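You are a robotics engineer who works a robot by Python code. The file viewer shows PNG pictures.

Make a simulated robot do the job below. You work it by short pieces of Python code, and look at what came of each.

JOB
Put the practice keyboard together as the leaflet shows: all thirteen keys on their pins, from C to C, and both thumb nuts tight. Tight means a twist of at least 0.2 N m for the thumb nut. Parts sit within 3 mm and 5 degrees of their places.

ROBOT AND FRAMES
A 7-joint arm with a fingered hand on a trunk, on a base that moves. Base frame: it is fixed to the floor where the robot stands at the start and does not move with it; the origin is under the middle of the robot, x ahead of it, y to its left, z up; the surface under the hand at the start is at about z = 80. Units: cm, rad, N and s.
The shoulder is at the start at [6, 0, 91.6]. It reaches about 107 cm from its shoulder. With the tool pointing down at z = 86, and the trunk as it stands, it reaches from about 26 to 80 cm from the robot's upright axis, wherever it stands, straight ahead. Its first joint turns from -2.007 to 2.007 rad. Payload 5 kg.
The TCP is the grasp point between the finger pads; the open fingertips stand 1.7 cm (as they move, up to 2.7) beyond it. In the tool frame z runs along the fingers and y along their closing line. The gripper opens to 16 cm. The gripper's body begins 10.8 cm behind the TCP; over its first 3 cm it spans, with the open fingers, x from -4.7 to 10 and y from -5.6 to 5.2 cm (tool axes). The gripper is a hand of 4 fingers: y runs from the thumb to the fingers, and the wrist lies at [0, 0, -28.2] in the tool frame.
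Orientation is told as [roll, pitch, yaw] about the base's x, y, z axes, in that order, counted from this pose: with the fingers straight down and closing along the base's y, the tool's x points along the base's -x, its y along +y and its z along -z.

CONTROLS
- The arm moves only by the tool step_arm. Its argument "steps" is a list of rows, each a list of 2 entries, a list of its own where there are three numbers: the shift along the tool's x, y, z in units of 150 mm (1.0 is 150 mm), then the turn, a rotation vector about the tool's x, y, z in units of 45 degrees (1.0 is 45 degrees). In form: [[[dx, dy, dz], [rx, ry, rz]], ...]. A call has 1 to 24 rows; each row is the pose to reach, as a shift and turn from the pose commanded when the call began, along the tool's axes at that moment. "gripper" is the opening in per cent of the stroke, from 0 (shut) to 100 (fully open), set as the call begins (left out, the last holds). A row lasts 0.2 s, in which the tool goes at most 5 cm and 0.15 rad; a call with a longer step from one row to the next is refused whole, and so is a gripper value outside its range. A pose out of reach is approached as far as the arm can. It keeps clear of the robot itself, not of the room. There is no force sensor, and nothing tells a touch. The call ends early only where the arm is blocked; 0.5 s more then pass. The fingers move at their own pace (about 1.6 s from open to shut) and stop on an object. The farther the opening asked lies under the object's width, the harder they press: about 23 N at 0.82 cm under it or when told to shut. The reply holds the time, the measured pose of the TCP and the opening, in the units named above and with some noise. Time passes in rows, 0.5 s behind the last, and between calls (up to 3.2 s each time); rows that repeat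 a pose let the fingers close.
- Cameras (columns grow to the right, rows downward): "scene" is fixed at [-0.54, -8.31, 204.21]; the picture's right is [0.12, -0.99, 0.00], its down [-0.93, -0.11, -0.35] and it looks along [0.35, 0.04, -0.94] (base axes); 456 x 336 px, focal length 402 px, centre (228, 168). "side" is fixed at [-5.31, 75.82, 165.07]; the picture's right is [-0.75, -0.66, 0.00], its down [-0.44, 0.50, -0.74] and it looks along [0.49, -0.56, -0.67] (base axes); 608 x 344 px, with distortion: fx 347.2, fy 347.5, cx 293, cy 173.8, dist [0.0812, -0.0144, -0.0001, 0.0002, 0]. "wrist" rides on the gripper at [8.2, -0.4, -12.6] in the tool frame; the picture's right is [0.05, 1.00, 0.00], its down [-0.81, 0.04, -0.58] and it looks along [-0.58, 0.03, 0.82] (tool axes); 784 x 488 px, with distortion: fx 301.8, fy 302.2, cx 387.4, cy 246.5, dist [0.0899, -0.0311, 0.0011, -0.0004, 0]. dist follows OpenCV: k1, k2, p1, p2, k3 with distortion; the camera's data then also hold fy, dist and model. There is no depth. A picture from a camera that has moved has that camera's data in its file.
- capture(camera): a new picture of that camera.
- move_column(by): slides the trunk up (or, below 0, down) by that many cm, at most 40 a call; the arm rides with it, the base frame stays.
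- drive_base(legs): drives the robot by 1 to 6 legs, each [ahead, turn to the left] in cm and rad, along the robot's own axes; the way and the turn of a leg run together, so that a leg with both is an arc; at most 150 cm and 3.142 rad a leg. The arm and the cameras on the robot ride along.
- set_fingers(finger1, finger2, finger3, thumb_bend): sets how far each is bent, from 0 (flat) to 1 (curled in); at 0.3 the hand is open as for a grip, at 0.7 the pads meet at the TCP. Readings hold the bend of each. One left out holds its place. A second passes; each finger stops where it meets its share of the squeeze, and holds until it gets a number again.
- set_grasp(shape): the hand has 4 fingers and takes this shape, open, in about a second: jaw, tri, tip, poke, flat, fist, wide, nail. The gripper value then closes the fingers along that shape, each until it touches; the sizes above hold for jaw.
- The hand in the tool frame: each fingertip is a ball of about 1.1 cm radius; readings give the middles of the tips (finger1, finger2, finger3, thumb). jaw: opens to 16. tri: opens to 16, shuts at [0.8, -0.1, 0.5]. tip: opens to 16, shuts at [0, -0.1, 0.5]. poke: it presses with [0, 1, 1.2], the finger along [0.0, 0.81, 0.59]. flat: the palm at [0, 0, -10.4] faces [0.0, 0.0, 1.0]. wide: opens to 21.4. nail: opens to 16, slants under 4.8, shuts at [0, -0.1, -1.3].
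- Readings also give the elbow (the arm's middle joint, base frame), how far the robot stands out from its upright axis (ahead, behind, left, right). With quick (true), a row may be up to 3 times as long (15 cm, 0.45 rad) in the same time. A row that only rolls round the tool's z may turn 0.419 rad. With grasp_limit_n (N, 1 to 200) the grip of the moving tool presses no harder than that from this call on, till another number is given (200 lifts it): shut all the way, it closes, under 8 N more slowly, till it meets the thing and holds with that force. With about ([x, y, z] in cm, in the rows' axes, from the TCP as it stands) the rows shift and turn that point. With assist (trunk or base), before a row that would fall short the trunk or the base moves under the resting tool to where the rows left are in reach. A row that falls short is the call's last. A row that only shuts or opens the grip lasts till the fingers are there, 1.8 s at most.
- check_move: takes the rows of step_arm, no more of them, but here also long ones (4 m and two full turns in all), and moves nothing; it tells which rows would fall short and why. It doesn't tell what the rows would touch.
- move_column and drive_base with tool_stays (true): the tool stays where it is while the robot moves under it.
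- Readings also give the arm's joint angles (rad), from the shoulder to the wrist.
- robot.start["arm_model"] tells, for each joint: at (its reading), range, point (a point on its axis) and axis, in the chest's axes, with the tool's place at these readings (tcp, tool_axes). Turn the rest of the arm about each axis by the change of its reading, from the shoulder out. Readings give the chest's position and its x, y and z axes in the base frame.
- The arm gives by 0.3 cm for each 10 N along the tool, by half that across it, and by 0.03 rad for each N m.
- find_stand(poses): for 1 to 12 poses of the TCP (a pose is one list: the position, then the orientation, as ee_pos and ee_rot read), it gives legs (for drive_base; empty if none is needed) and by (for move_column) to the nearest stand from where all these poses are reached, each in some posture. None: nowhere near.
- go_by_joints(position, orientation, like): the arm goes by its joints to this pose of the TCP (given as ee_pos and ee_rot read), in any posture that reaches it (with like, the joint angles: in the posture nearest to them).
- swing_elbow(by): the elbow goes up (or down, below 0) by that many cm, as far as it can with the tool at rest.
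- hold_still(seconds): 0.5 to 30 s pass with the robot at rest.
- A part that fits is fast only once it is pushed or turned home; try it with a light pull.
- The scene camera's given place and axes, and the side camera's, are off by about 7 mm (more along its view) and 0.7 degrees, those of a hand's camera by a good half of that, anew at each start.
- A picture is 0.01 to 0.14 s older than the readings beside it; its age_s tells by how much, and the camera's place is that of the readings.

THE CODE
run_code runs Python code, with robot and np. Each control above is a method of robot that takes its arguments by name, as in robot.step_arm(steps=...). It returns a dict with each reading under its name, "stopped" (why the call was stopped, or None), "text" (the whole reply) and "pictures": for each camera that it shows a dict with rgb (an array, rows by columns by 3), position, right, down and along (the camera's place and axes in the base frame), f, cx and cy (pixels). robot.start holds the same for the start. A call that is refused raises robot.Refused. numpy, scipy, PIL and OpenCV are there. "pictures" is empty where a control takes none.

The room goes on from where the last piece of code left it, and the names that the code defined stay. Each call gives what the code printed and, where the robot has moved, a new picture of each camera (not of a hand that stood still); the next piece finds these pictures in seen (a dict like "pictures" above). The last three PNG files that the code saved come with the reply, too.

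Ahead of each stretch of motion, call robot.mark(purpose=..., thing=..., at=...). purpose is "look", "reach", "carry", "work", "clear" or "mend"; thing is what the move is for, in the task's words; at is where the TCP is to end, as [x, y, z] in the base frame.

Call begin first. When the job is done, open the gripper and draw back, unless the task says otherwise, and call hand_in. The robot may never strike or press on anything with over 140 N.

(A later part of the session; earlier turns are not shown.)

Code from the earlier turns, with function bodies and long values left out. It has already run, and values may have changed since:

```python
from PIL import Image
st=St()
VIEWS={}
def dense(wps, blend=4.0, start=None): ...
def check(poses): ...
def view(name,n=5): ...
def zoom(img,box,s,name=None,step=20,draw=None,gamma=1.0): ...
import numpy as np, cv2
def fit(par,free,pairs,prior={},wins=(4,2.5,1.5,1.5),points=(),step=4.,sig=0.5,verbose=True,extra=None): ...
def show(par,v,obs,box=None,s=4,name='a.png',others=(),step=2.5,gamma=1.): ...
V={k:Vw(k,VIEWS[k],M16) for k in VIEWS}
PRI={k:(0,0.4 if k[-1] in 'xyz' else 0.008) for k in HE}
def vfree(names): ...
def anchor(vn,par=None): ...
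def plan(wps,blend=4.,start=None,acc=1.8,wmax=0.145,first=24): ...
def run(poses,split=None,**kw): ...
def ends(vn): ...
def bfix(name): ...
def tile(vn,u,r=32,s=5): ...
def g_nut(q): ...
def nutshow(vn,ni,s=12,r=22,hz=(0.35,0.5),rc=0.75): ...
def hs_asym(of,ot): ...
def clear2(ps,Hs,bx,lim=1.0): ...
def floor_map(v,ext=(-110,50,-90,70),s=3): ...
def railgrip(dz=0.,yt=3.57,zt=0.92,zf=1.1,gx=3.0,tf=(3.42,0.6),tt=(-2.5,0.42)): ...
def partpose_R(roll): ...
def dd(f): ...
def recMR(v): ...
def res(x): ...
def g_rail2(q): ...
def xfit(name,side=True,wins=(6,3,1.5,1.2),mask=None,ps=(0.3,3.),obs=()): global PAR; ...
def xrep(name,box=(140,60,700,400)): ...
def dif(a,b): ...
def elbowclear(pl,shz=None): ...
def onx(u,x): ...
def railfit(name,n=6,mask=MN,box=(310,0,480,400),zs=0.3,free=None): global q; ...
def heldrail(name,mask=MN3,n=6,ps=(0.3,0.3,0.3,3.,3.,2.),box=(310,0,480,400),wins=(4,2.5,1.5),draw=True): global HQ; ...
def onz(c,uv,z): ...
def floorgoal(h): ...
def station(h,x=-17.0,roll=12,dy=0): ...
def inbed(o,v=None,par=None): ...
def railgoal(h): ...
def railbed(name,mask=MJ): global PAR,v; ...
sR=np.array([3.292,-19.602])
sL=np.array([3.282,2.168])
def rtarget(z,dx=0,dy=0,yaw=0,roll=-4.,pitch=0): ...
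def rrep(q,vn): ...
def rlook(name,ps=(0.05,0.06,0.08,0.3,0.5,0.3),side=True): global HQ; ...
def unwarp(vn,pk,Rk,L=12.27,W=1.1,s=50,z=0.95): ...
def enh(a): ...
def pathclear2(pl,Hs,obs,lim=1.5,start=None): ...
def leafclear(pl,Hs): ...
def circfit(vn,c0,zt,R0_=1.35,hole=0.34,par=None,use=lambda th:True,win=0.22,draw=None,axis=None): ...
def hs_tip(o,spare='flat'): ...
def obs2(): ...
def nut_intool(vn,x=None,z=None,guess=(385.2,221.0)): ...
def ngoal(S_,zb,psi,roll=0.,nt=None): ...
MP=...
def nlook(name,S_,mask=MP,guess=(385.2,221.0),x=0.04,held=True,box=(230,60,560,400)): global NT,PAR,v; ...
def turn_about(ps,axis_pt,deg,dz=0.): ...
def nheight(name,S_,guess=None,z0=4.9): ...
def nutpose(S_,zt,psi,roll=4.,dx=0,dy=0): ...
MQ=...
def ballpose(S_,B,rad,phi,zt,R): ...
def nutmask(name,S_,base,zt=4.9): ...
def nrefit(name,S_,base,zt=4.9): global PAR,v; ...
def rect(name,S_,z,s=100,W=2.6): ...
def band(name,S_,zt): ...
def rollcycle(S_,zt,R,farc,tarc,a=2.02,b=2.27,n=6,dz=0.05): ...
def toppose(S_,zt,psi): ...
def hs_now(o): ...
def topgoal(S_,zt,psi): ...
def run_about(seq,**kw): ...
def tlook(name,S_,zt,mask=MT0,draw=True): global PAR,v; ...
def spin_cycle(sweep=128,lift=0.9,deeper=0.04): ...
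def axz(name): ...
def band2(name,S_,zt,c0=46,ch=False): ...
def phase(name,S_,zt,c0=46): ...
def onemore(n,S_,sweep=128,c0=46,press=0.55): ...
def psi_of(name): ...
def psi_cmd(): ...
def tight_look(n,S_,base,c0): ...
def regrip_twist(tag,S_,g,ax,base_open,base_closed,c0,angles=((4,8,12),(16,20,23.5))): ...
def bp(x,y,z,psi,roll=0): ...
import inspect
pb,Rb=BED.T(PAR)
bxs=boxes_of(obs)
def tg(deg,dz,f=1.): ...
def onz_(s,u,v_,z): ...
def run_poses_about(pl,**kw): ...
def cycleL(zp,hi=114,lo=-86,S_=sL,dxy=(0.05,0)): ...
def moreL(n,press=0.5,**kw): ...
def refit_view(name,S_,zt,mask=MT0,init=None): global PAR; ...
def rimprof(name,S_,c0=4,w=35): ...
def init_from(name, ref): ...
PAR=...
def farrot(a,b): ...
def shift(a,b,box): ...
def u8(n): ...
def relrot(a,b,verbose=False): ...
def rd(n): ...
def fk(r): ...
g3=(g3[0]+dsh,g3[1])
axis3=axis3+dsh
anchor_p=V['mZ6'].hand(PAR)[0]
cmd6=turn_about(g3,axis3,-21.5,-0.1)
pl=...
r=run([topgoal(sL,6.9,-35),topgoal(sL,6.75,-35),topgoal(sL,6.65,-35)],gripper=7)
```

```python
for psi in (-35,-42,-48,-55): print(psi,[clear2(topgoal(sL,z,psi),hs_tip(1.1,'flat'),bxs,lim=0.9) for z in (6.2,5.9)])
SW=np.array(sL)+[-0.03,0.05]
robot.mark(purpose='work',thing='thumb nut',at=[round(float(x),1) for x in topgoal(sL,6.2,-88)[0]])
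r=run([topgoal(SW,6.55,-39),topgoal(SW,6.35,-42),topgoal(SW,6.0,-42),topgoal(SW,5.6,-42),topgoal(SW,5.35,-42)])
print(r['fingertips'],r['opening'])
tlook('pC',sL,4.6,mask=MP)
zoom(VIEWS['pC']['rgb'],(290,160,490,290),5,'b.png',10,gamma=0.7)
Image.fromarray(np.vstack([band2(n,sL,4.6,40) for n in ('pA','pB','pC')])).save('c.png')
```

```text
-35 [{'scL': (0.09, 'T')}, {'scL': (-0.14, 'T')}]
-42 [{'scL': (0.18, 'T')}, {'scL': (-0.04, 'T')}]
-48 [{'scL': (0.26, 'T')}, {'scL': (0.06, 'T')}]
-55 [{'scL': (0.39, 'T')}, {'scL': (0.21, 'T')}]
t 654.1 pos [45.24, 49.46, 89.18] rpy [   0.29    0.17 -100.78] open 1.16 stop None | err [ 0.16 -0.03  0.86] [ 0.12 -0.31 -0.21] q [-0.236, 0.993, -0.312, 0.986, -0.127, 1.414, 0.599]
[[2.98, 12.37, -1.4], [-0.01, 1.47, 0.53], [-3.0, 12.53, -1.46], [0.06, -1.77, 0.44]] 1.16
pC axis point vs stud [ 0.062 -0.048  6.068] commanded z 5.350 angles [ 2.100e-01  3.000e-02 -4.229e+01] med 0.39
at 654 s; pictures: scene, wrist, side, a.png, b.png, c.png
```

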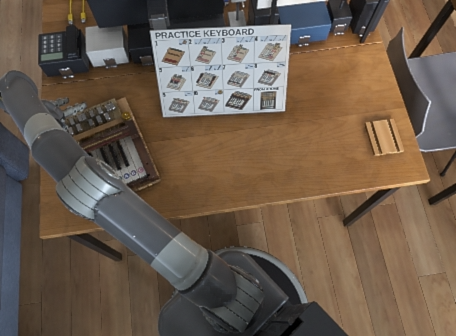

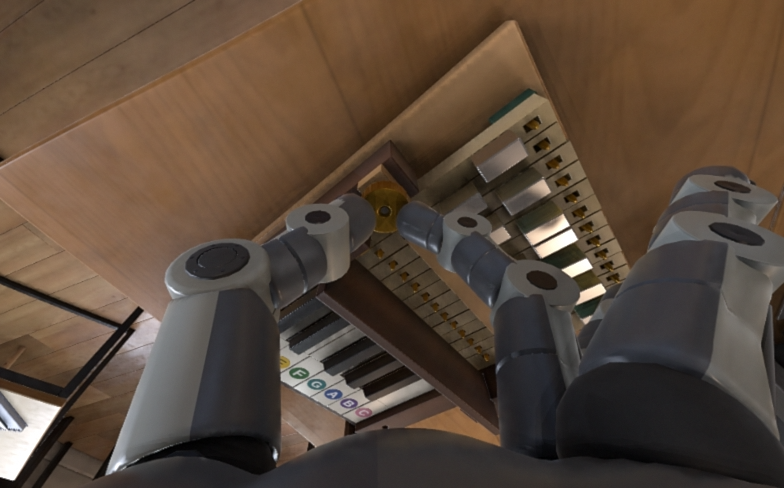

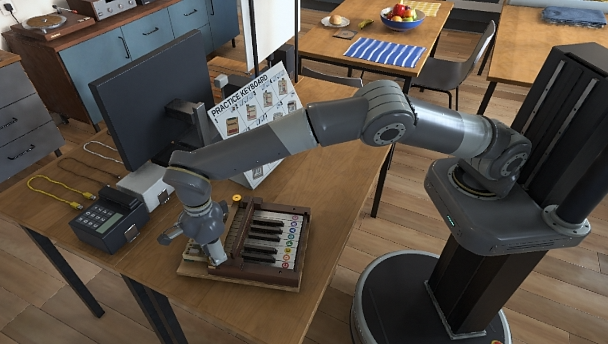

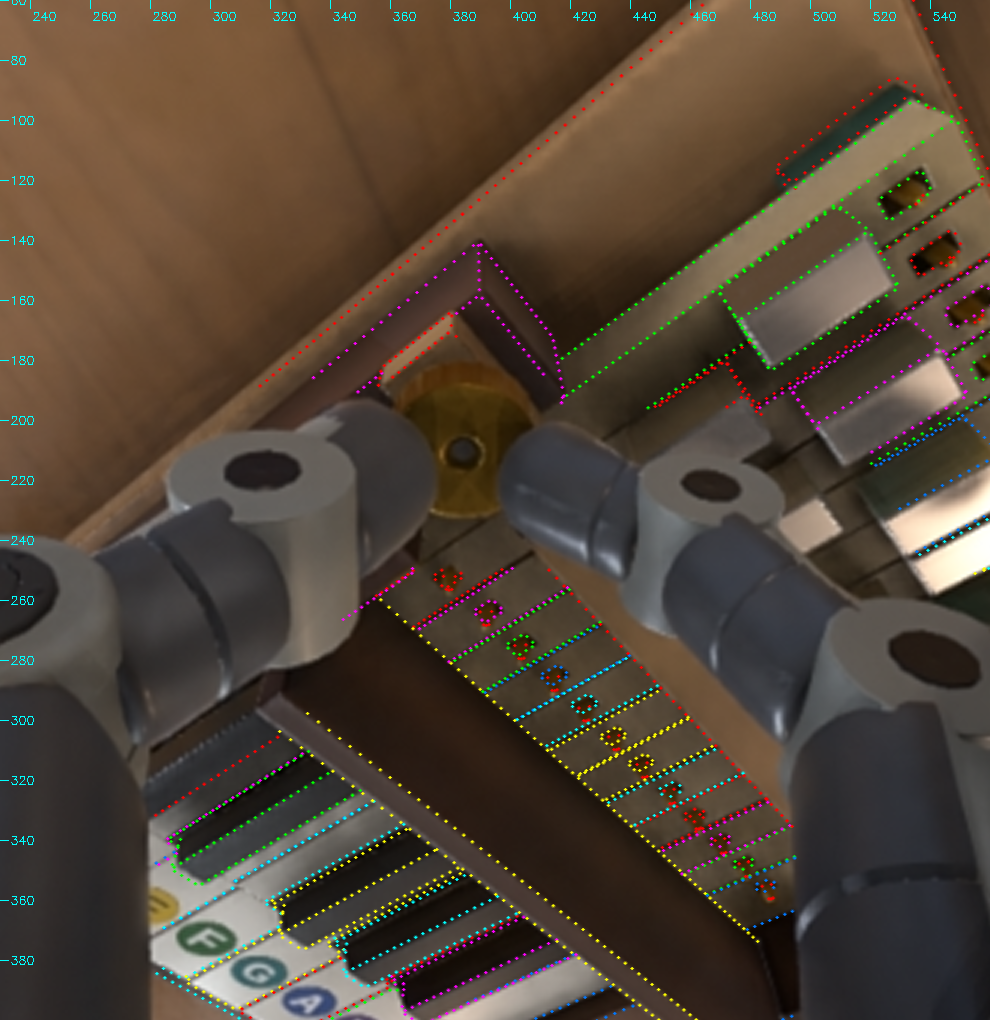

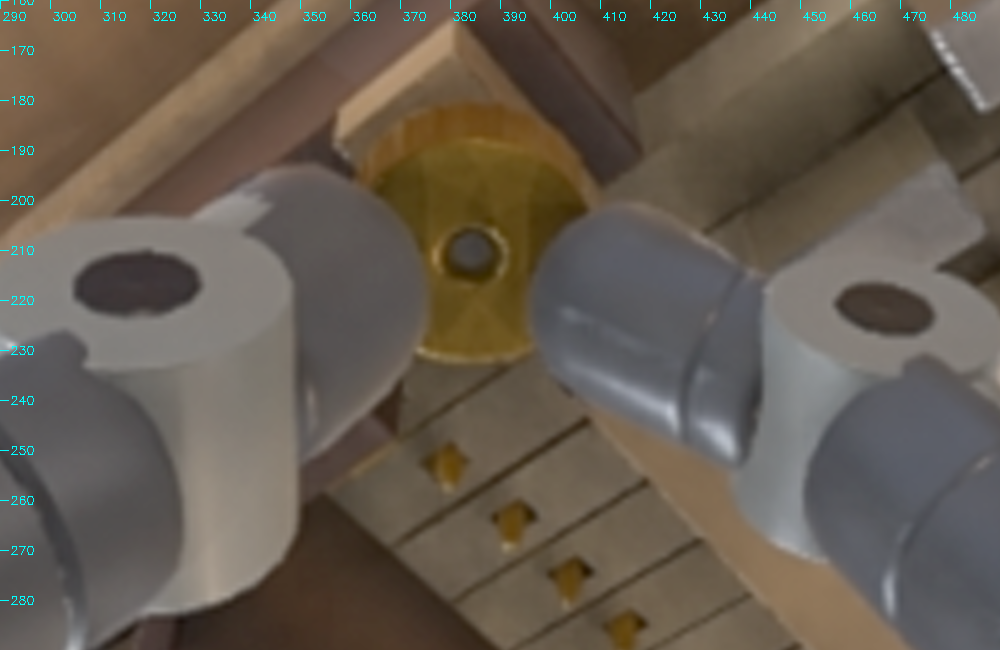

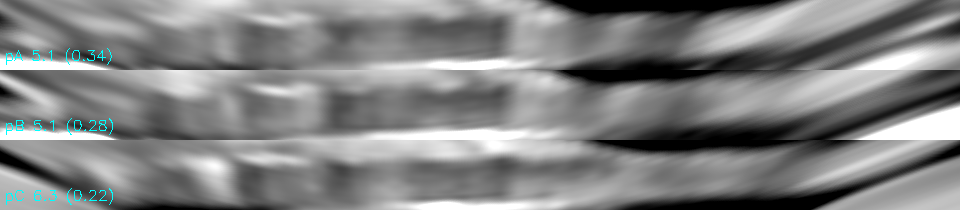

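```python
def wlook(n,S_,zt=4.6):
    tlook(n,S_,zt,mask=MP,draw=False);r=st.last;c0=psi_of(n)+90
    print('    psi seen %.2f read %.2f commanded %.2f | knurl %.1f'%(psi_of(n),rd(n),psi_cmd(),phase(n,S_,zt,c0)),r['opening'],r['fingertips'][1],r['fingertips'][3])
robot.mark(purpose='work',thing='thumb nut',at=[round(float(x),1) for x in topgoal(sL,6.0,-88)[0]])
r=run([topgoal(SW,5.3,-44),topgoal(SW,5.2,-47.5),topgoal(SW,5.1,-50.5),topgoal(SW,5.05,-52)])
wlook('pD',sL)
r=run([topgoal(SW,5.0,a) for a in (-54,-57.5,-60.5,-62)])
wlook('pE',sL)
zoom(VIEWS['pE']['rgb'],(290,160,490,290),5,'b.png',10,gamma=0.7)
Image.fromarray(np.vstack([band2(n,sL,4.6,36) for n in ('pB','pC','pD','pE')])).save('c.png')
```

```text
t 655.4 pos [45.26, 49.65, 89.15] rpy [   0.8     0.52 -110.41] open 1.36 stop None | err [0.19 0.17 1.13] [ 0.2  -0.93  0.16] q [-0.257, 0.995, -0.351, 0.99, -0.096, 1.407, 0.759]
pD axis point vs stud [0.215 0.03  6.078] commanded z 5.050 angles [  0.63   0.43 -51.95] med 0.36
    psi seen -51.95 read -51.84 commanded -52.00 | knurl 5.8 1.36 [-0.01, 1.47, 0.53] [0.06, -1.89, 0.3]
t 656.7 pos [45.3, 49.61, 89.02] rpy [   0.52    0.57 -120.15] open 1.4 stop None | err [0.23 0.14 1.05] [ 0.23 -0.73  0.42] q [-0.267, 1.004, -0.386, 0.986, -0.063, 1.415, 0.909]
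pE axis point vs stud [ 0.314 -0.091  5.949] commanded z 5.000 angles [  0.46   0.54 -61.66] med 0.4
    psi seen -61.66 read -61.58 commanded -62.00 | knurl 0.7 1.4 [-0.05, 1.33, 0.57] [-0.11, -1.5, 0.23]
at 657 s; pictures: scene, wrist, side, b.png, c.png
```

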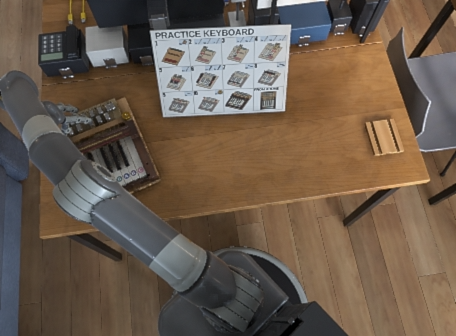

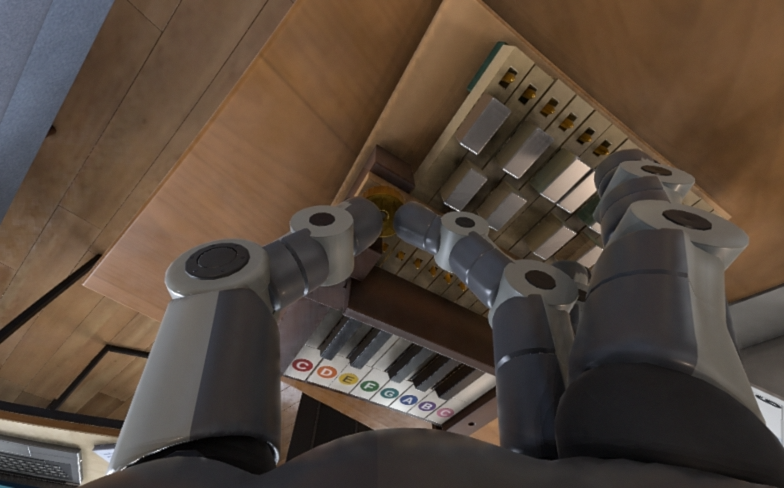

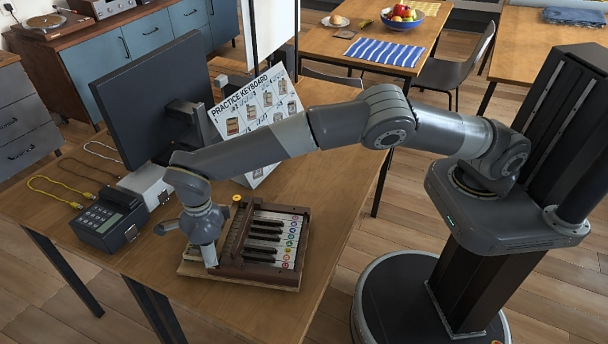

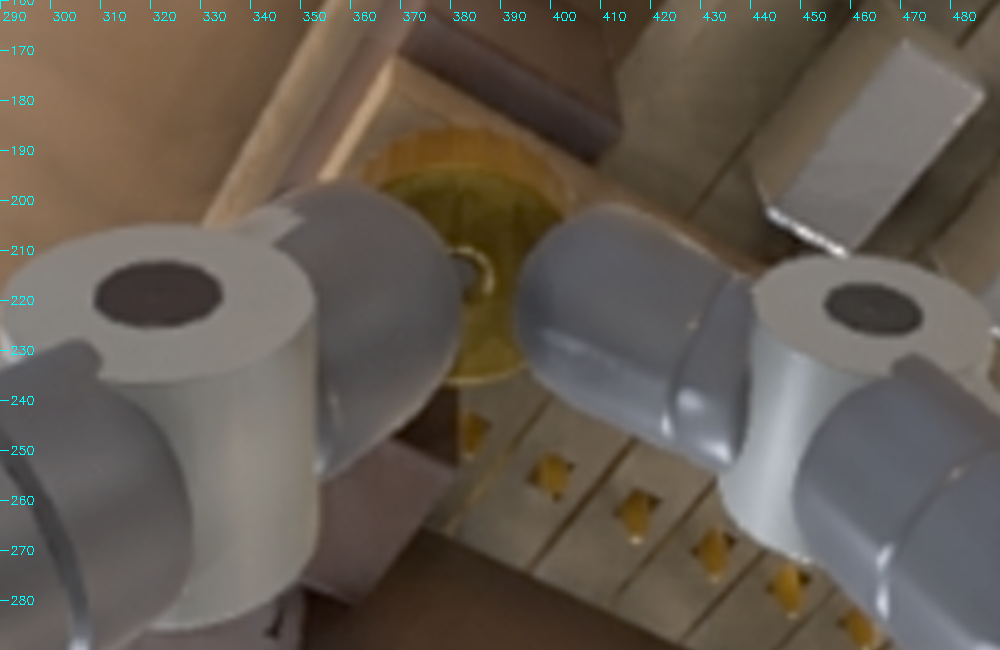

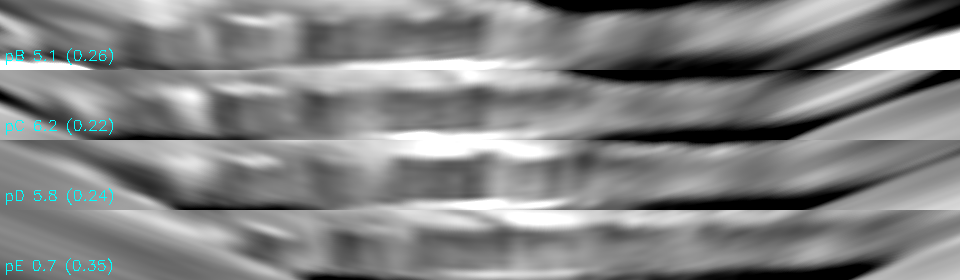

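```python
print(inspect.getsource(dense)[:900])
gR=nutpose(sR,5.6,87,4)
st0=(st.p.copy(),st.R.copy())
lift=[topgoal(SW,5.5,-62),topgoal(SW,6.3,-62),topgoal(SW,7.4,-61),topgoal(SW+[0.1,-0.2],8.6,-56)]
for wps in ([bp(3.6,0.5,10.0,-40),bp(3.8,-8,10.5,15,2),bp(3.5,-17.5,9.5,75,4),nutpose(sR,7.6,87,4),gR],):
    try:
        pl=plan(wps,blend=2.,start=lift[-1])
    except Exception as e: print('ERR',e);raise
    print(len(pl),plan.split)
    print(pathclear2(lift[1:]+pl,hs_tip(3.3,'flat'),obs2(),lim=1.5,start=lift[0]),leafclear(pl,hs_tip(3.3,'flat')))
    check(lift+pl)
for p,R in pl: print((Rb.T@(p-pb)).round(1),round(np.degrees(np.arctan2(*(Rb.T@R[:,1])[[1,0]]))),end=' | ')
```

```text
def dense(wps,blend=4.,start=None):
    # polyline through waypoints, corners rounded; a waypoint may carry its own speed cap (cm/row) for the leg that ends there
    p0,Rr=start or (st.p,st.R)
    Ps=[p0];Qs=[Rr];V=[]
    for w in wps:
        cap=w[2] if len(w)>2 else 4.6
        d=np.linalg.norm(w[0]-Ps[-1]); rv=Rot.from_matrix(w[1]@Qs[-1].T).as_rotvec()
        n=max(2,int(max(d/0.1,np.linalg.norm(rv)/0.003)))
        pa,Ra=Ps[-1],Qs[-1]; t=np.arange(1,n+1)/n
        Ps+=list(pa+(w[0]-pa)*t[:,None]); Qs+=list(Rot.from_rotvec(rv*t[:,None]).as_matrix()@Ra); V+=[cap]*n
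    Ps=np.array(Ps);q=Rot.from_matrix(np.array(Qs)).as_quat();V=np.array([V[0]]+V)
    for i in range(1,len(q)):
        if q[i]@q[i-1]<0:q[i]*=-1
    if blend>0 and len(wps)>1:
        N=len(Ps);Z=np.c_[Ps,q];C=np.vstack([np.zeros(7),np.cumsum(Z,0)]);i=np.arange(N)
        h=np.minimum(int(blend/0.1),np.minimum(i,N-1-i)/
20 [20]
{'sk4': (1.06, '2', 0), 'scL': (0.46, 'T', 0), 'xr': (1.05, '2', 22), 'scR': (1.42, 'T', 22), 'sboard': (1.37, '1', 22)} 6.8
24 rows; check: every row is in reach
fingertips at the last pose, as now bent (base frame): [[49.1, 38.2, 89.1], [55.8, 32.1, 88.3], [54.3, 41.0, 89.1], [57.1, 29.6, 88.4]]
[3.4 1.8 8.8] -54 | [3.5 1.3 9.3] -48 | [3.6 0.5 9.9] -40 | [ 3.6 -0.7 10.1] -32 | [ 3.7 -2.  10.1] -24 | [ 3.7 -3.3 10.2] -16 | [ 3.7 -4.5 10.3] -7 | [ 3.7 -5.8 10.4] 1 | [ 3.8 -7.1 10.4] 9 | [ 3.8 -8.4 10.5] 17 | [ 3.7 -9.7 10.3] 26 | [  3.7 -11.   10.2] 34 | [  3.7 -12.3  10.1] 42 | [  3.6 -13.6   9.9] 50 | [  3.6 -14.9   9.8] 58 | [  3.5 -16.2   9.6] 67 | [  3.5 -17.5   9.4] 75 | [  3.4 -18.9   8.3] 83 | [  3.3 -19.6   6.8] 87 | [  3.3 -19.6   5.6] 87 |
at 657 s; pictures: scene, wrist, side
```

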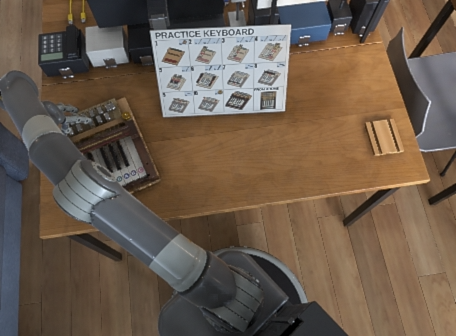

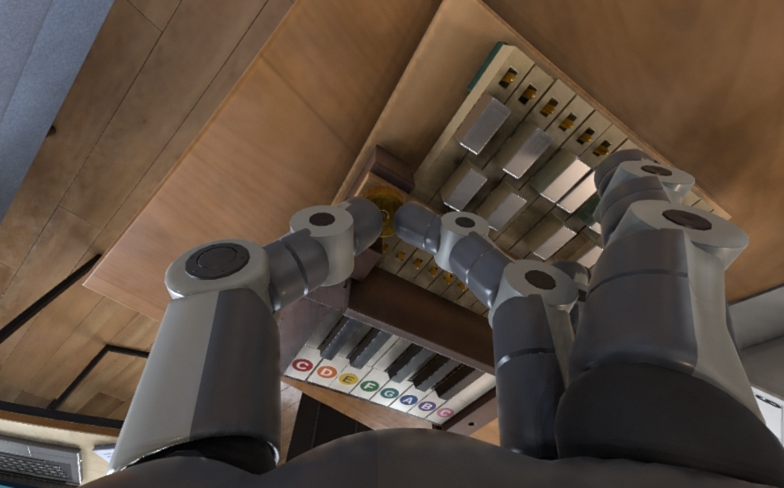

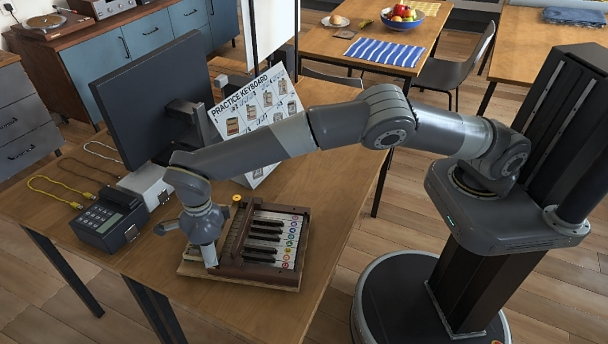

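```python
gR=nutpose(sR,6.7,87,4)
pl=plan([bp(3.6,0.5,10.0,-40),bp(3.8,-8,10.5,15,2),bp(3.5,-17.5,9.5,75,4),nutpose(sR,8.0,87,4),gR],blend=2.,start=lift[-1])
robot.mark(purpose='reach',thing='thumb nut',at=[round(float(x),1) for x in nutpose(sR,5.0,87,4)[0]])
r=run(lift)
r=run(pl,gripper=20)
view('pF',8);V['pF']=v=nutmask('pF',sR,MQ[:3],4.56)
PAR,sd=fit(PAR,vfree(['pF']),[(v,obs2(),[])],PRI,wins=(7,5,3,1.5,1.2),step=2.0,verbose=False)
nrefit('pF',sR,MQ[:3],4.56);print(phase('pF',sR,4.55,177),np.round(np.median(np.abs(np.concatenate([r_[m['ww']>0] for m,r_ in zip(fit.M,fit.R)]))),2))
show(PAR,V['pF'],obs2(),(230,30,660,430),2.5,'a.png')
```

```text
t 658.0 pos [45.25, 49.58, 91.57] rpy [ 2.9000e-01  1.1000e-01 -1.1482e+02] open 1.11 stop None | err [-0.01  0.22 -0.  ] [-0.02 -0.31 -0.25] q [-0.26, 0.972, -0.372, 0.97, -0.11, 1.48, 0.801]
t 662.3 pos [56.42, 30.86, 89.74] rpy [ 4.18  0.17 28.3 ] open 3.07 stop None | err [-0.03 -0.01  0.07] [ 0.08  0.24 -0.12] q [0.367, 0.805, 0.188, 1.299, -0.412, 1.223, -1.744]
pF TCP vs stud [-0.136 -0.046  6.863] angles [ 3.91  0.11 86.84]  nut top z 4.570 (bottom 3.060)  side offset 0.038  hole r 0.322
8.69721230989219 0.39
at 662 s; pictures: scene, wrist, side, a.png
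```

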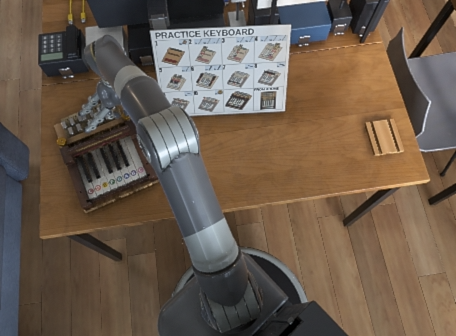

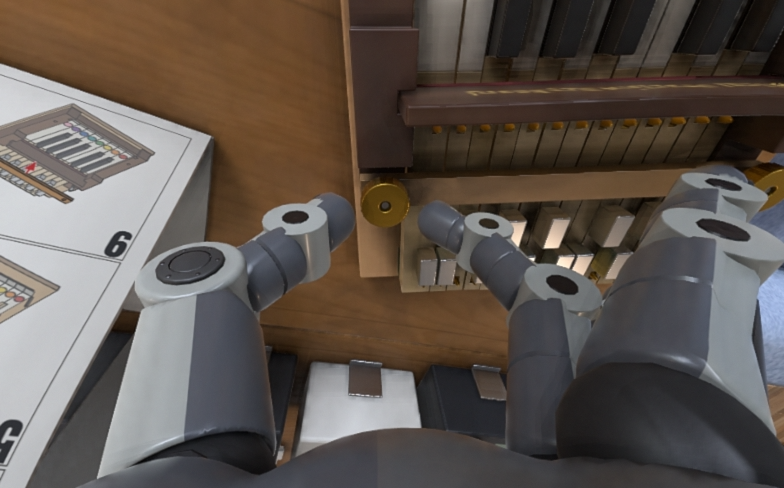

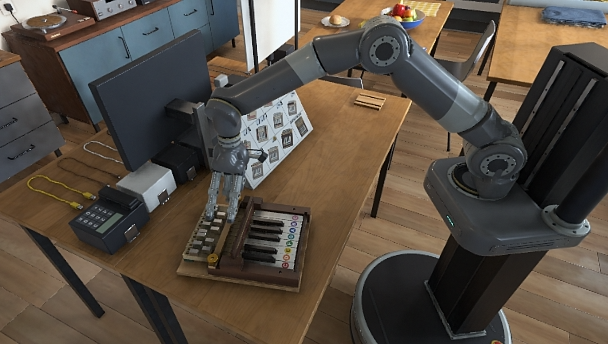

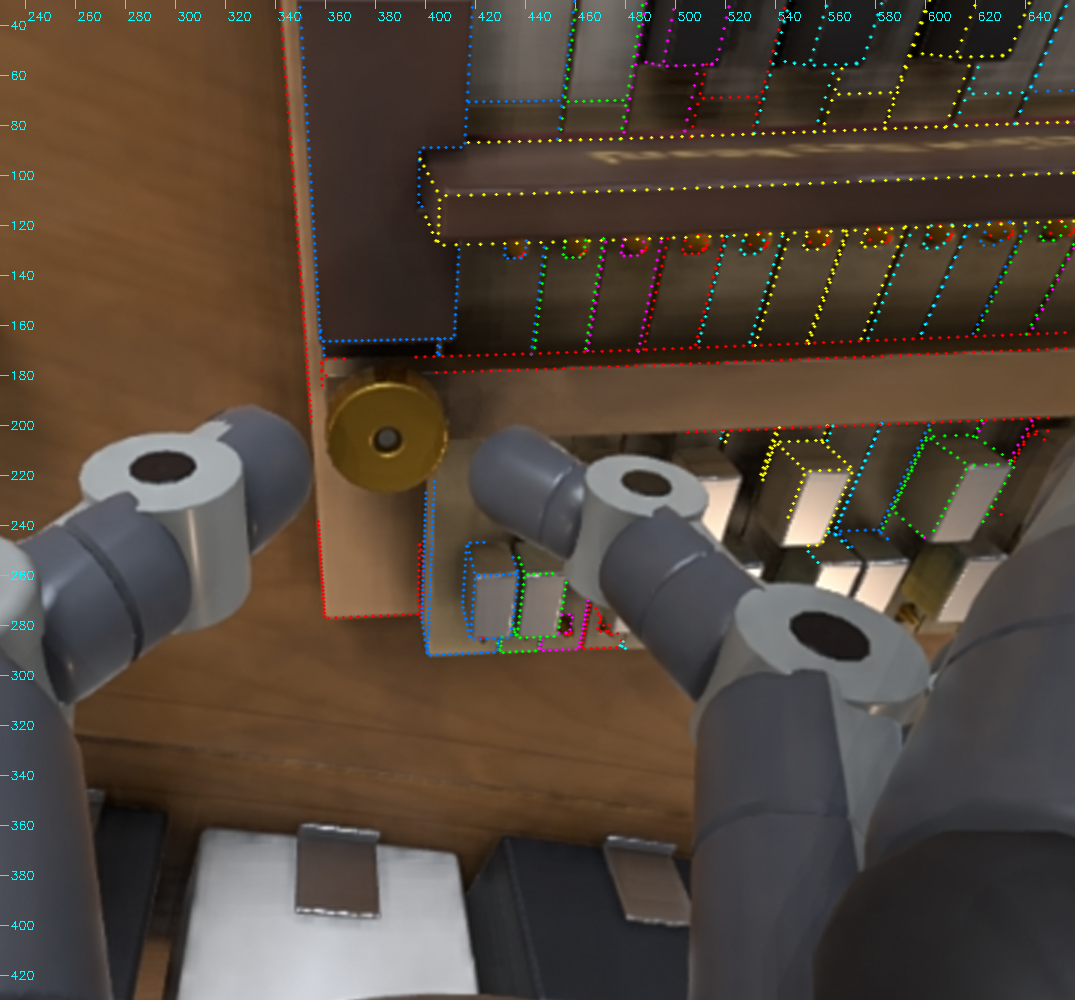

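```python
anchor('pF')
robot.mark(purpose='reach',thing='thumb nut',at=[round(float(x),1) for x in nutpose(sR,4.97,87,4)[0]])
r=run([nutpose(sR,z,87,4) for z in (6.5,5.8,5.25,4.97)])
tight_look('pG',sR,MQ[:3],177)
zoom(VIEWS['pG']['rgb'],(330,150,440,260),8,'b.png',10,gamma=0.7)
```

```text
anchor shift [-0.108 -0.079  0.165] rot [-0.13  0.05 -0.16]
t 663.4 pos [56.53, 30.92, 87.91] rpy [ 4.13  0.29 28.25] open 3.07 stop None | err [ 0.08  0.05 -0.03] [-0.03  0.31 -0.18] q [0.365, 0.834, 0.188, 1.299, -0.405, 1.187, -1.726]
pG TCP vs stud [0.069 0.034 4.9  ] angles [3.730e+00 7.000e-02 8.654e+01]  nut top z 4.592 (bottom 3.082)  side offset 0.061  hole r 0.323
    psi seen 86.54 read 86.82 commanded 87.00 | knurl 8.5 | q7 -1.726 3.07 [0.03, 2.66, 0.7] [-0.11, -2.89, 0.35]
at 663 s; pictures: scene, wrist, side, b.png
```

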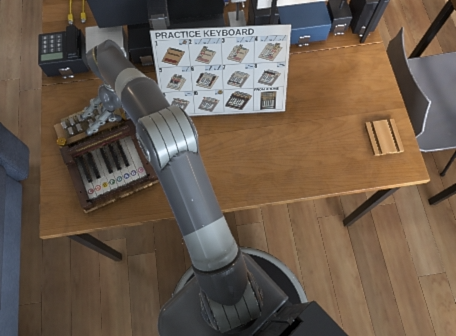

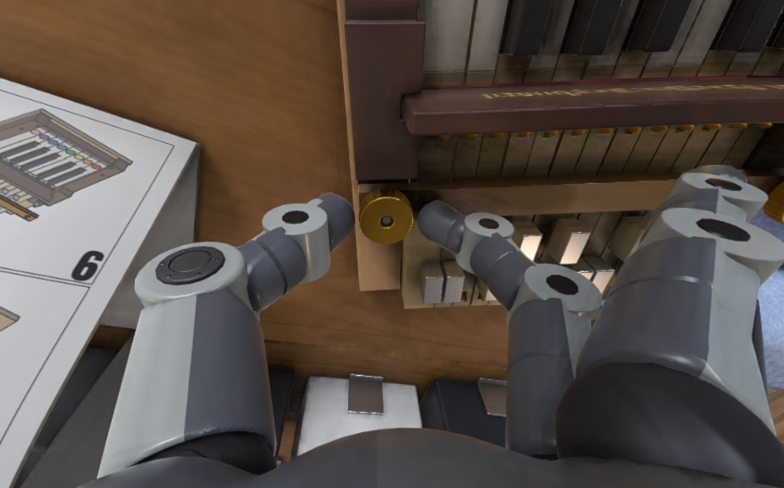

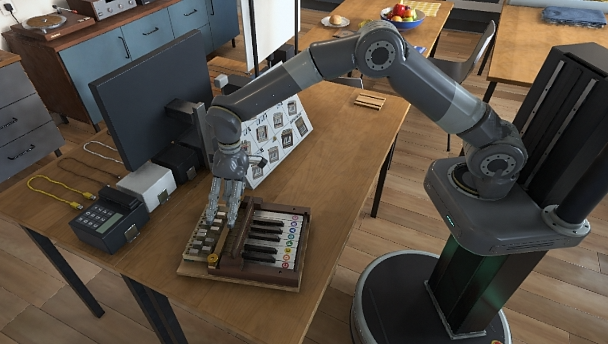

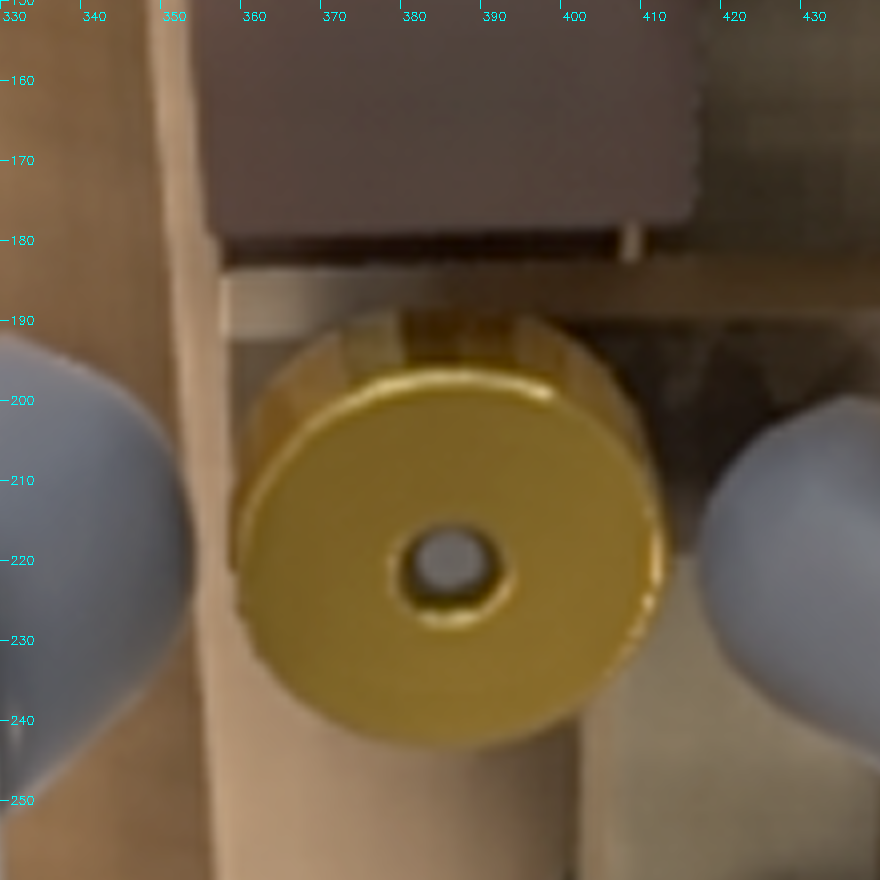

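```python
g=(st.p-Rb@[0.03,0,0],st.R.copy());axis_pt=g[0]+g[1]@[0,0,0.5]
def gap(n): t=shift('mZ6',n,(290,208,326,230));f=shift('mZ6',n,(464,213,498,233));print('    gap px %.2f'%(f[0]-t[0]))
robot.mark(purpose='work',thing='thumb nut',at=[round(float(x),1) for x in g[0]])
r=run([g],gripper=0,grasp_limit_n=200)
tight_look('pH0',sR,MP[:3],177);gap('pH0')
r=run([turn_about(g,axis_pt,-a) for a in (2,6,9.5,11.5)])
tight_look('pH1',sR,MP[:3],170);gap('pH1')
r=run([turn_about(g,axis_pt,-a) for a in (13.5,17.5,21,23)])
tight_look('pH2',sR,MP[:3],165);gap('pH2')
Image.fromarray(np.vstack([band2(n,sR,4.55,168) for n in ('pG','pH0','pH1','pH2')])).save('a.png')
```

```text
t 664.7 pos [56.53, 30.94, 87.87] rpy [ 4.07  0.11 28.13] open 2.2 stop None | err [ 0.1   0.08 -0.07] [ 0.01  0.13 -0.3 ] q [0.363, 0.834, 0.188, 1.3, -0.405, 1.185, -1.724]
pH0 TCP vs stud [0.079 0.056 4.805] angles [3.660e+00 6.000e-02 8.657e+01]  nut top z 4.593 (bottom 3.083)  side offset 0.062  hole r 0.322
    psi seen 86.57 read 86.71 commanded 87.00 | knurl 8.0 | q7 -1.724 2.2 [-0.07, 2.02, 0.58] [0.04, -2.38, 0.4]
    gap px 0.89
t 665.9 pos [56.51, 30.95, 87.86] rpy [ 4.01  0.11 17.19] open 2.13 stop None | err [ 0.09  0.1  -0.08] [-0.02  0.11  0.26] q [0.339, 0.82, 0.147, 1.319, -0.363, 1.157, -1.541]
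pH1 TCP vs stud [0.072 0.051 4.763] angles [ 3.89 -0.1  76.  ]  nut top z 4.566 (bottom 3.056)  side offset 0.031  hole r 0.321
    psi seen 76.00 read 75.76 commanded 75.50 | knurl 8.8 | q7 -1.541 2.13 [0.02, 1.76, 0.48] [0.03, -2.19, 0.32]
    gap px -6.31
t 667.6 pos [56.48, 30.93, 87.9] rpy [3.95 0.   5.56] open 2.12 stop None | err [ 0.06  0.08 -0.04] [-0.05 -0.    0.13] q [0.305, 0.808, 0.099, 1.339, -0.323, 1.129, -1.346]
pH2 TCP vs stud [0.03  0.043 4.811] angles [ 3.72 -0.18 64.03]  nut top z 4.581 (bottom 3.071)  side offset 0.009  hole r 0.320
    psi seen 64.03 read 64.13 commanded 64.00 | knurl 1.7 | q7 -1.346 2.12 [0.02, 1.76, 0.48] [0.03, -2.19, 0.32]
    gap px -6.59
at 668 s; pictures: scene, wrist, side, a.png
```

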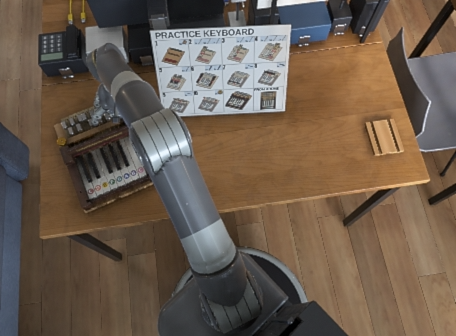

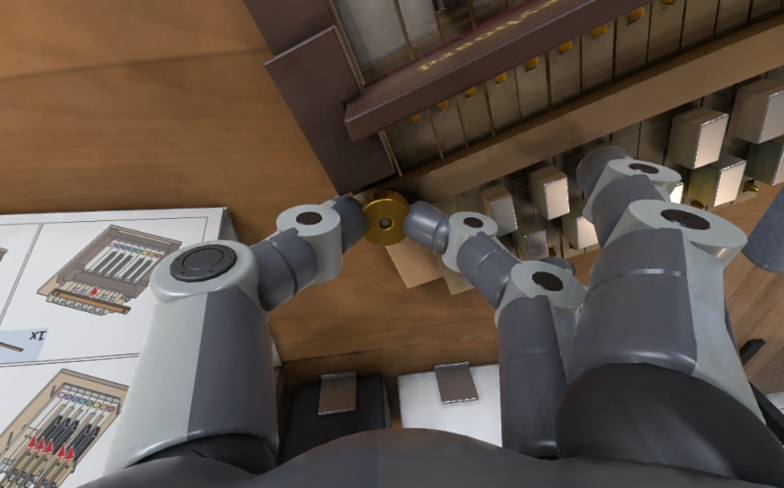

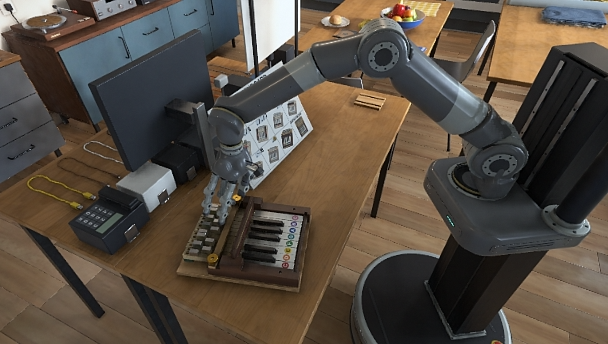

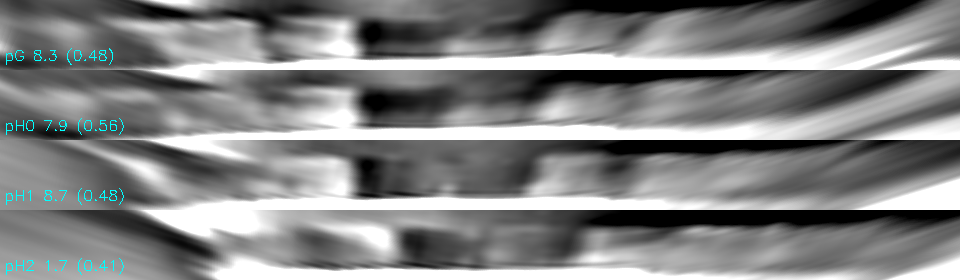

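```python
ims=[]
for n in ('pH0','pH1','pH2'):
    im=cv2.resize(VIEWS[n]['rgb'][175:275,270:530].astype(np.float32),None,fx=4.5,fy=4.5,interpolation=cv2.INTER_CUBIC);ims.append(np.clip(255*(np.maximum(im,0)/255)**0.65,0,255).astype(np.uint8));print(VIEWS[n]['r']['bend'],VIEWS[n]['r']['fingertips'])
Image.fromarray(np.vstack(ims)).save('a.png')
```

```text
[0.14, 0.65, 0.16, 0.64] [[2.97, 10.94, -0.19], [-0.07, 2.02, 0.58], [-2.94, 10.95, -0.22], [0.04, -2.38, 0.4]]
[0.26, 0.67, 0.27, 0.64] [[3.04, 9.48, 0.52], [0.02, 1.76, 0.48], [-3.01, 9.47, 0.39], [0.03, -2.19, 0.32]]
[0.27, 0.67, 0.27, 0.64] [[3.04, 9.48, 0.52], [0.02, 1.76, 0.48], [-3.01, 9.47, 0.39], [0.03, -2.19, 0.32]]
at 668 s; pictures: a.png
```

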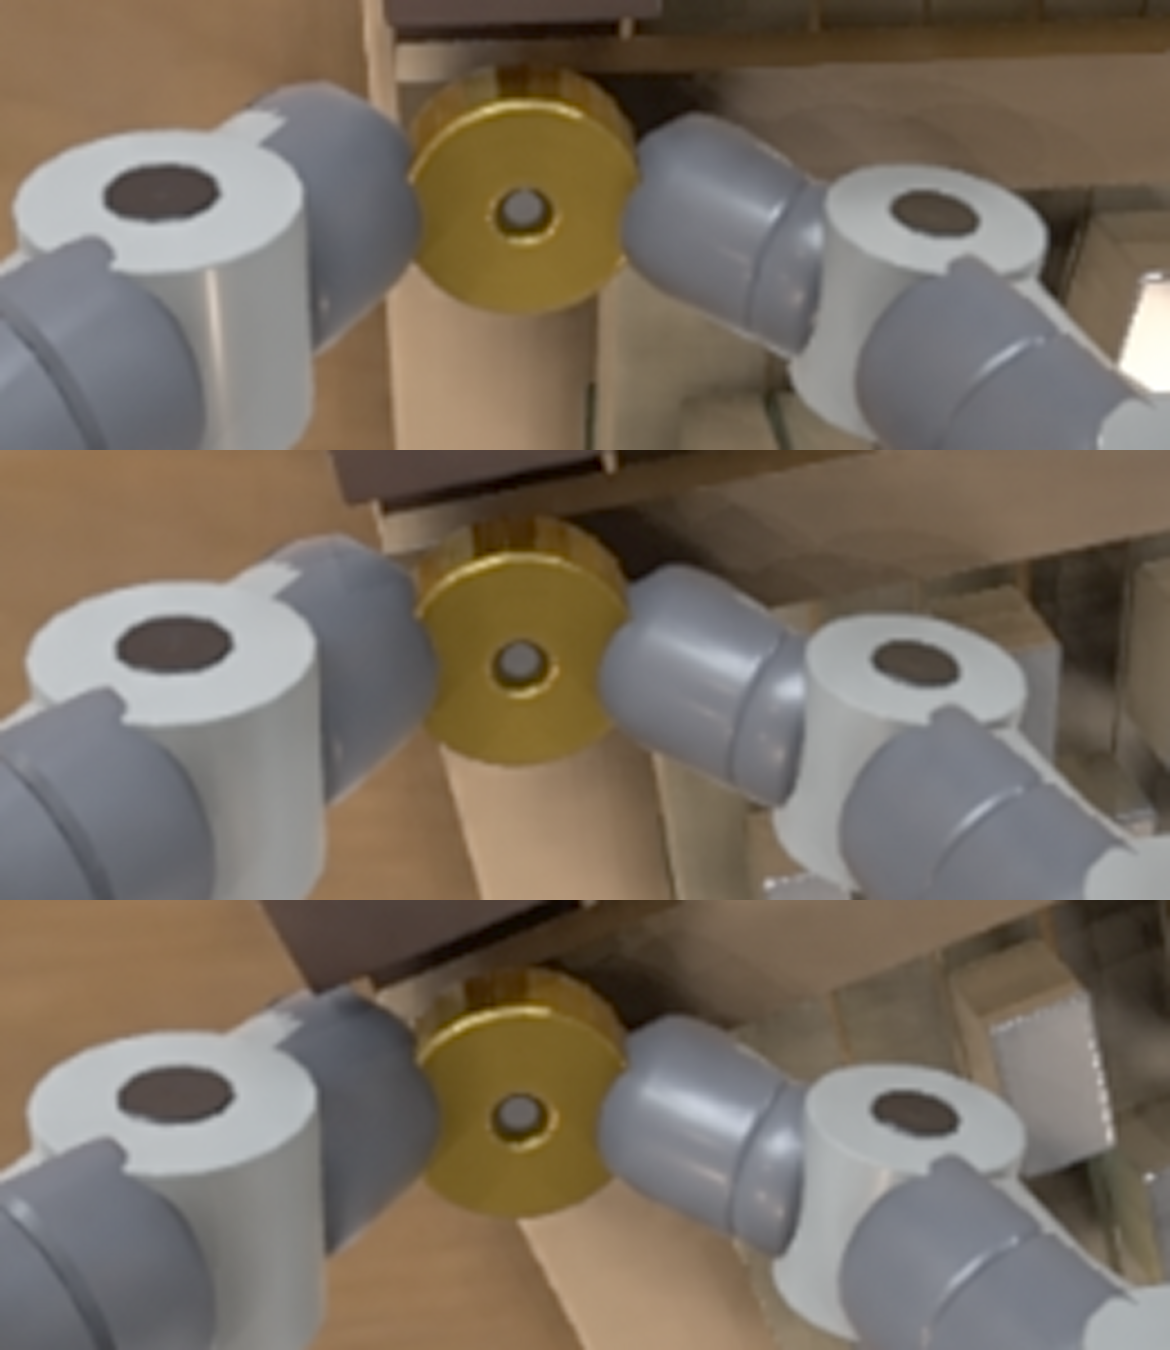

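```python
dsh=Rb@np.array([-0.02,-0.02,0.12]);g4=(g[0]+dsh,g[1]);axis4=axis_pt+dsh
robot.mark(purpose='work',thing='thumb nut',at=[round(float(x),1) for x in g4[0]])
r=run([turn_about(g,axis_pt,-23),turn_about(g,axis_pt,-22.8,0.03)]+[turn_about(g4,axis4,-a) for a in (20,13.5,7,2,0)],gripper=20)
tight_look('pI',sR,MQ[:3],177)
r=run([g4],gripper=0)
tight_look('pI0',sR,MP[:3],177);gap('pI0')
r=run([turn_about(g4,axis4,-a) for a in (2,6,9.5,11.5)])
tight_look('pI1',sR,MP[:3],170);gap('pI1')
r=run([turn_about(g4,axis4,-a) for a in (13.5,17.5,21,23)])
tight_look('pI2',sR,MP[:3],165);gap('pI2')
Image.fromarray(np.vstack([band2(n,sR,4.55,168) for n in ('pH2','pI','pI0','pI1','pI2')])).save('a.png')
```

```text
t 670.3 pos [56.53, 31.06, 88.08] rpy [ 3.95 -0.06 28.59] open 3.16 stop None | err [0.11 0.23 0.02] [-0.01 -0.07  0.16] q [0.365, 0.827, 0.19, 1.306, -0.408, 1.183, -1.726]
pI TCP vs stud [0.014 0.033 5.119] angles [ 3.57 -0.19 87.01]  nut top z 4.599 (bottom 3.089)  side offset 0.057  hole r 0.318
    psi seen 87.01 read 87.16 commanded 87.00 | knurl 15.0 | q7 -1.726 3.16 [0.02, 2.6, 0.61] [-0.06, -2.8, 0.36]
t 671.6 pos [56.5, 31.06, 87.89] rpy [ 3.9  -0.11 28.42] open 2.2 stop None | err [ 0.08  0.23 -0.17] [-0.04 -0.15 -0.01] q [0.365, 0.827, 0.19, 1.307, -0.408, 1.183, -1.726]
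pI0 TCP vs stud [ 0.012 -0.006  5.029] angles [ 3.48 -0.1  86.93]  nut top z 4.619 (bottom 3.109)  side offset 0.059  hole r 0.323
    psi seen 86.93 read 86.99 commanded 87.00 | knurl 14.2 | q7 -1.726 2.2 [-0.08, 2.05, 0.59] [0.0, -2.2, 0.37]
    gap px -0.34
t 672.7 pos [56.51, 31.06, 87.9] rpy [ 3.9   0.17 17.42] open 2.21 stop None | err [ 0.09  0.23 -0.16] [-0.15  0.13  0.49] q [0.339, 0.817, 0.148, 1.319, -0.37, 1.162, -1.543]
pI1 TCP vs stud [ 0.01  -0.032  5.   ] angles [ 3.72 -0.13 76.4 ]  nut top z 4.571 (bottom 3.061)  side offset 0.034  hole r 0.322
    psi seen 76.40 read 75.99 commanded 75.50 | knurl 7.0 | q7 -1.543 2.21 [-0.08, 2.05, 0.59] [-0.03, -2.24, 0.37]
    gap px -0.28
t 673.7 pos [56.5, 31.04, 87.91] rpy [4.07 0.17 5.5 ] open 2.2 stop None | err [ 0.09  0.22 -0.15] [0.05 0.18 0.07] q [0.312, 0.805, 0.105, 1.337, -0.325, 1.134, -1.351]
pI2 TCP vs stud [-0.019 -0.043  5.036] angles [ 3.93e+00 -1.00e-02  6.45e+01]  nut top z 4.576 (bottom 3.066)  side offset 0.011  hole r 0.323
    psi seen 64.50 read 64.07 commanded 64.00 | knurl 11.6 | q7 -1.351 2.2 [-0.08, 2.05, 0.59] [-0.03, -2.24, 0.37]
    gap px -0.13
at 674 s; pictures: scene, wrist, side, a.png
```

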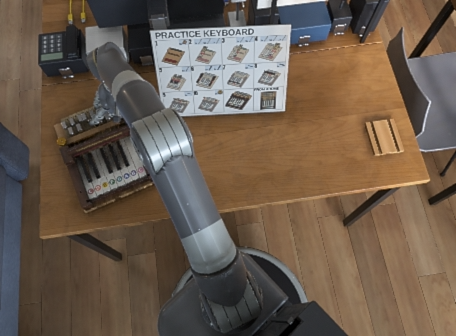

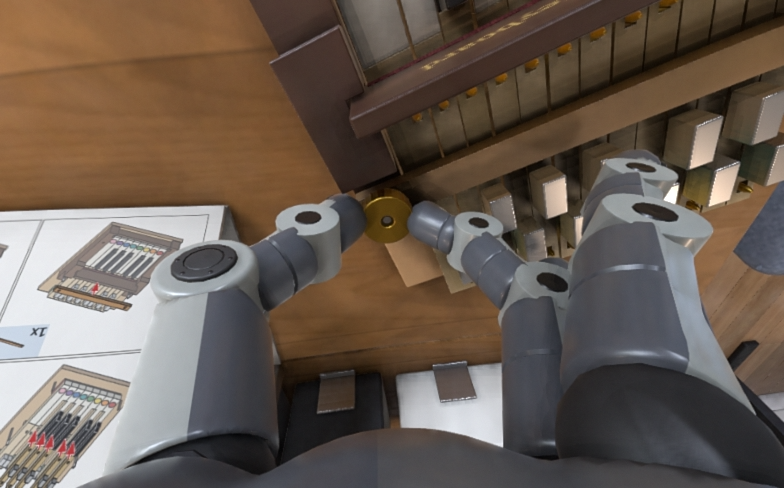

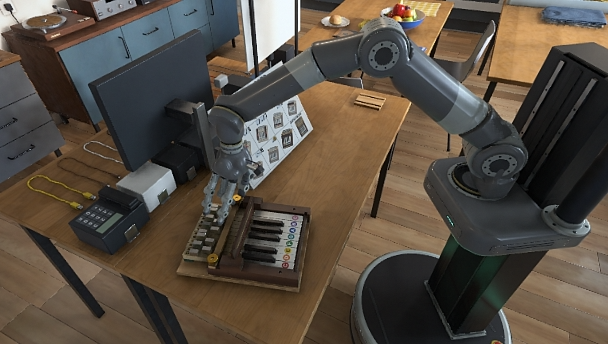

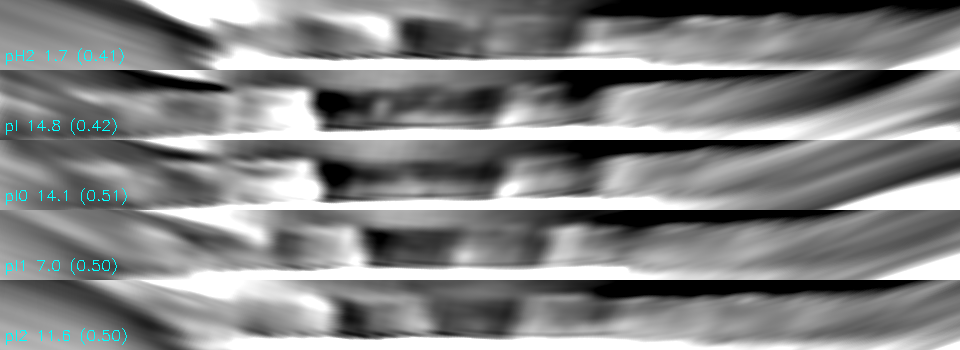

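```python
def stroke(n,S_,g_,ax_,c0,deg=23,first=False):
    k=deg/23
    if not first:
        r=run([turn_about(g_,ax_,-a*k) for a in (23,22.8,20,13.5,7,2,0)],gripper=20)
        tight_look(n,S_,MQ[:3],c0)
    r=run([g_],gripper=0)
    tight_look(n+'0',S_,MP[:3],c0);gap(n+'0')
    r=run([turn_about(g_,ax_,-a*k) for a in (2,6,9.5,11.5)])
    tight_look(n+'1',S_,MP[:3],c0-7);gap(n+'1')
    r=run([turn_about(g_,ax_,-a*k) for a in (13.5,17.5,21,23)])
    tight_look(n+'2',S_,MP[:3],c0-12);gap(n+'2')
robot.mark(purpose='work',thing='thumb nut',at=[round(float(x),1) for x in g4[0]])
stroke('pJ',sR,g4,axis4,177)
Image.fromarray(np.vstack([band2(n,sR,4.55,168) for n in ('pI','pI2','pJ','pJ0','pJ1','pJ2')])).save('a.png')
```

```text
t 676.2 pos [56.45, 31.01, 87.99] rpy [ 4.13 -0.06 28.48] open 3.32 stop None | err [ 0.03  0.18 -0.07] [0.14 0.01 0.05] q [0.368, 0.829, 0.194, 1.304, -0.41, 1.189, -1.728]
pJ TCP vs stud [0.011 0.046 5.057] angles [3.730e+00 1.000e-02 8.695e+01]  nut top z 4.602 (bottom 3.092)  side offset 0.055  hole r 0.320
    psi seen 86.95 read 87.05 commanded 87.00 | knurl 9.6 | q7 -1.728 3.32 [-0.01, 2.6, 0.64] [0.0, -2.77, 0.36]
t 677.5 pos [56.54, 30.96, 87.95] rpy [ 4.07  0.11 28.48] open 2.46 stop None | err [ 0.12  0.13 -0.11] [0.01 0.13 0.05] q [0.367, 0.829, 0.194, 1.302, -0.41, 1.19, -1.726]
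pJ0 TCP vs stud [0.04  0.053 5.111] angles [3.680e+00 3.000e-02 8.677e+01]  nut top z 4.602 (bottom 3.092)  side offset 0.062  hole r 0.320
    psi seen 86.77 read 87.05 commanded 87.00 | knurl 9.2 | q7 -1.726 2.46 [0.07, 2.05, 0.53] [0.01, -2.25, 0.32]
    gap px 2.50
t 678.8 pos [56.55, 30.95, 87.94] rpy [ 4.07  0.17 17.19] open 2.35 stop None | err [ 0.13  0.12 -0.12] [0.01 0.18 0.26] q [0.344, 0.817, 0.154, 1.318, -0.368, 1.162, -1.543]
pJ1 TCP vs stud [4.30e-02 3.00e-03 5.08e+00] angles [ 4.010e+00 -7.000e-02  7.569e+01]  nut top z 4.578 (bottom 3.068)  side offset 0.030  hole r 0.319
    psi seen 75.69 read 75.76 commanded 75.50 | knurl 10.6 | q7 -1.543 2.35 [0.07, 2.05, 0.53] [0.01, -2.25, 0.32]
    gap px 1.09
t 680.4 pos [56.53, 30.95, 87.93] rpy [3.84 0.11 5.84] open 2.28 stop None | err [ 0.12  0.13 -0.13] [-0.17  0.1   0.42] q [0.312, 0.806, 0.108, 1.335, -0.328, 1.136, -1.353]
pJ2 TCP vs stud [0.02  0.008 5.082] angles [ 3.830e+00 -5.000e-02  6.428e+01]  nut top z 4.570 (bottom 3.060)  side offset 0.014  hole r 0.321
    psi seen 64.28 read 64.42 commanded 64.00 | knurl 4.4 | q7 -1.353 2.28 [0.07, 2.05, 0.53] [0.01, -2.25, 0.32]
    gap px 0.27
at 680 s; pictures: scene, wrist, side, a.png
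```

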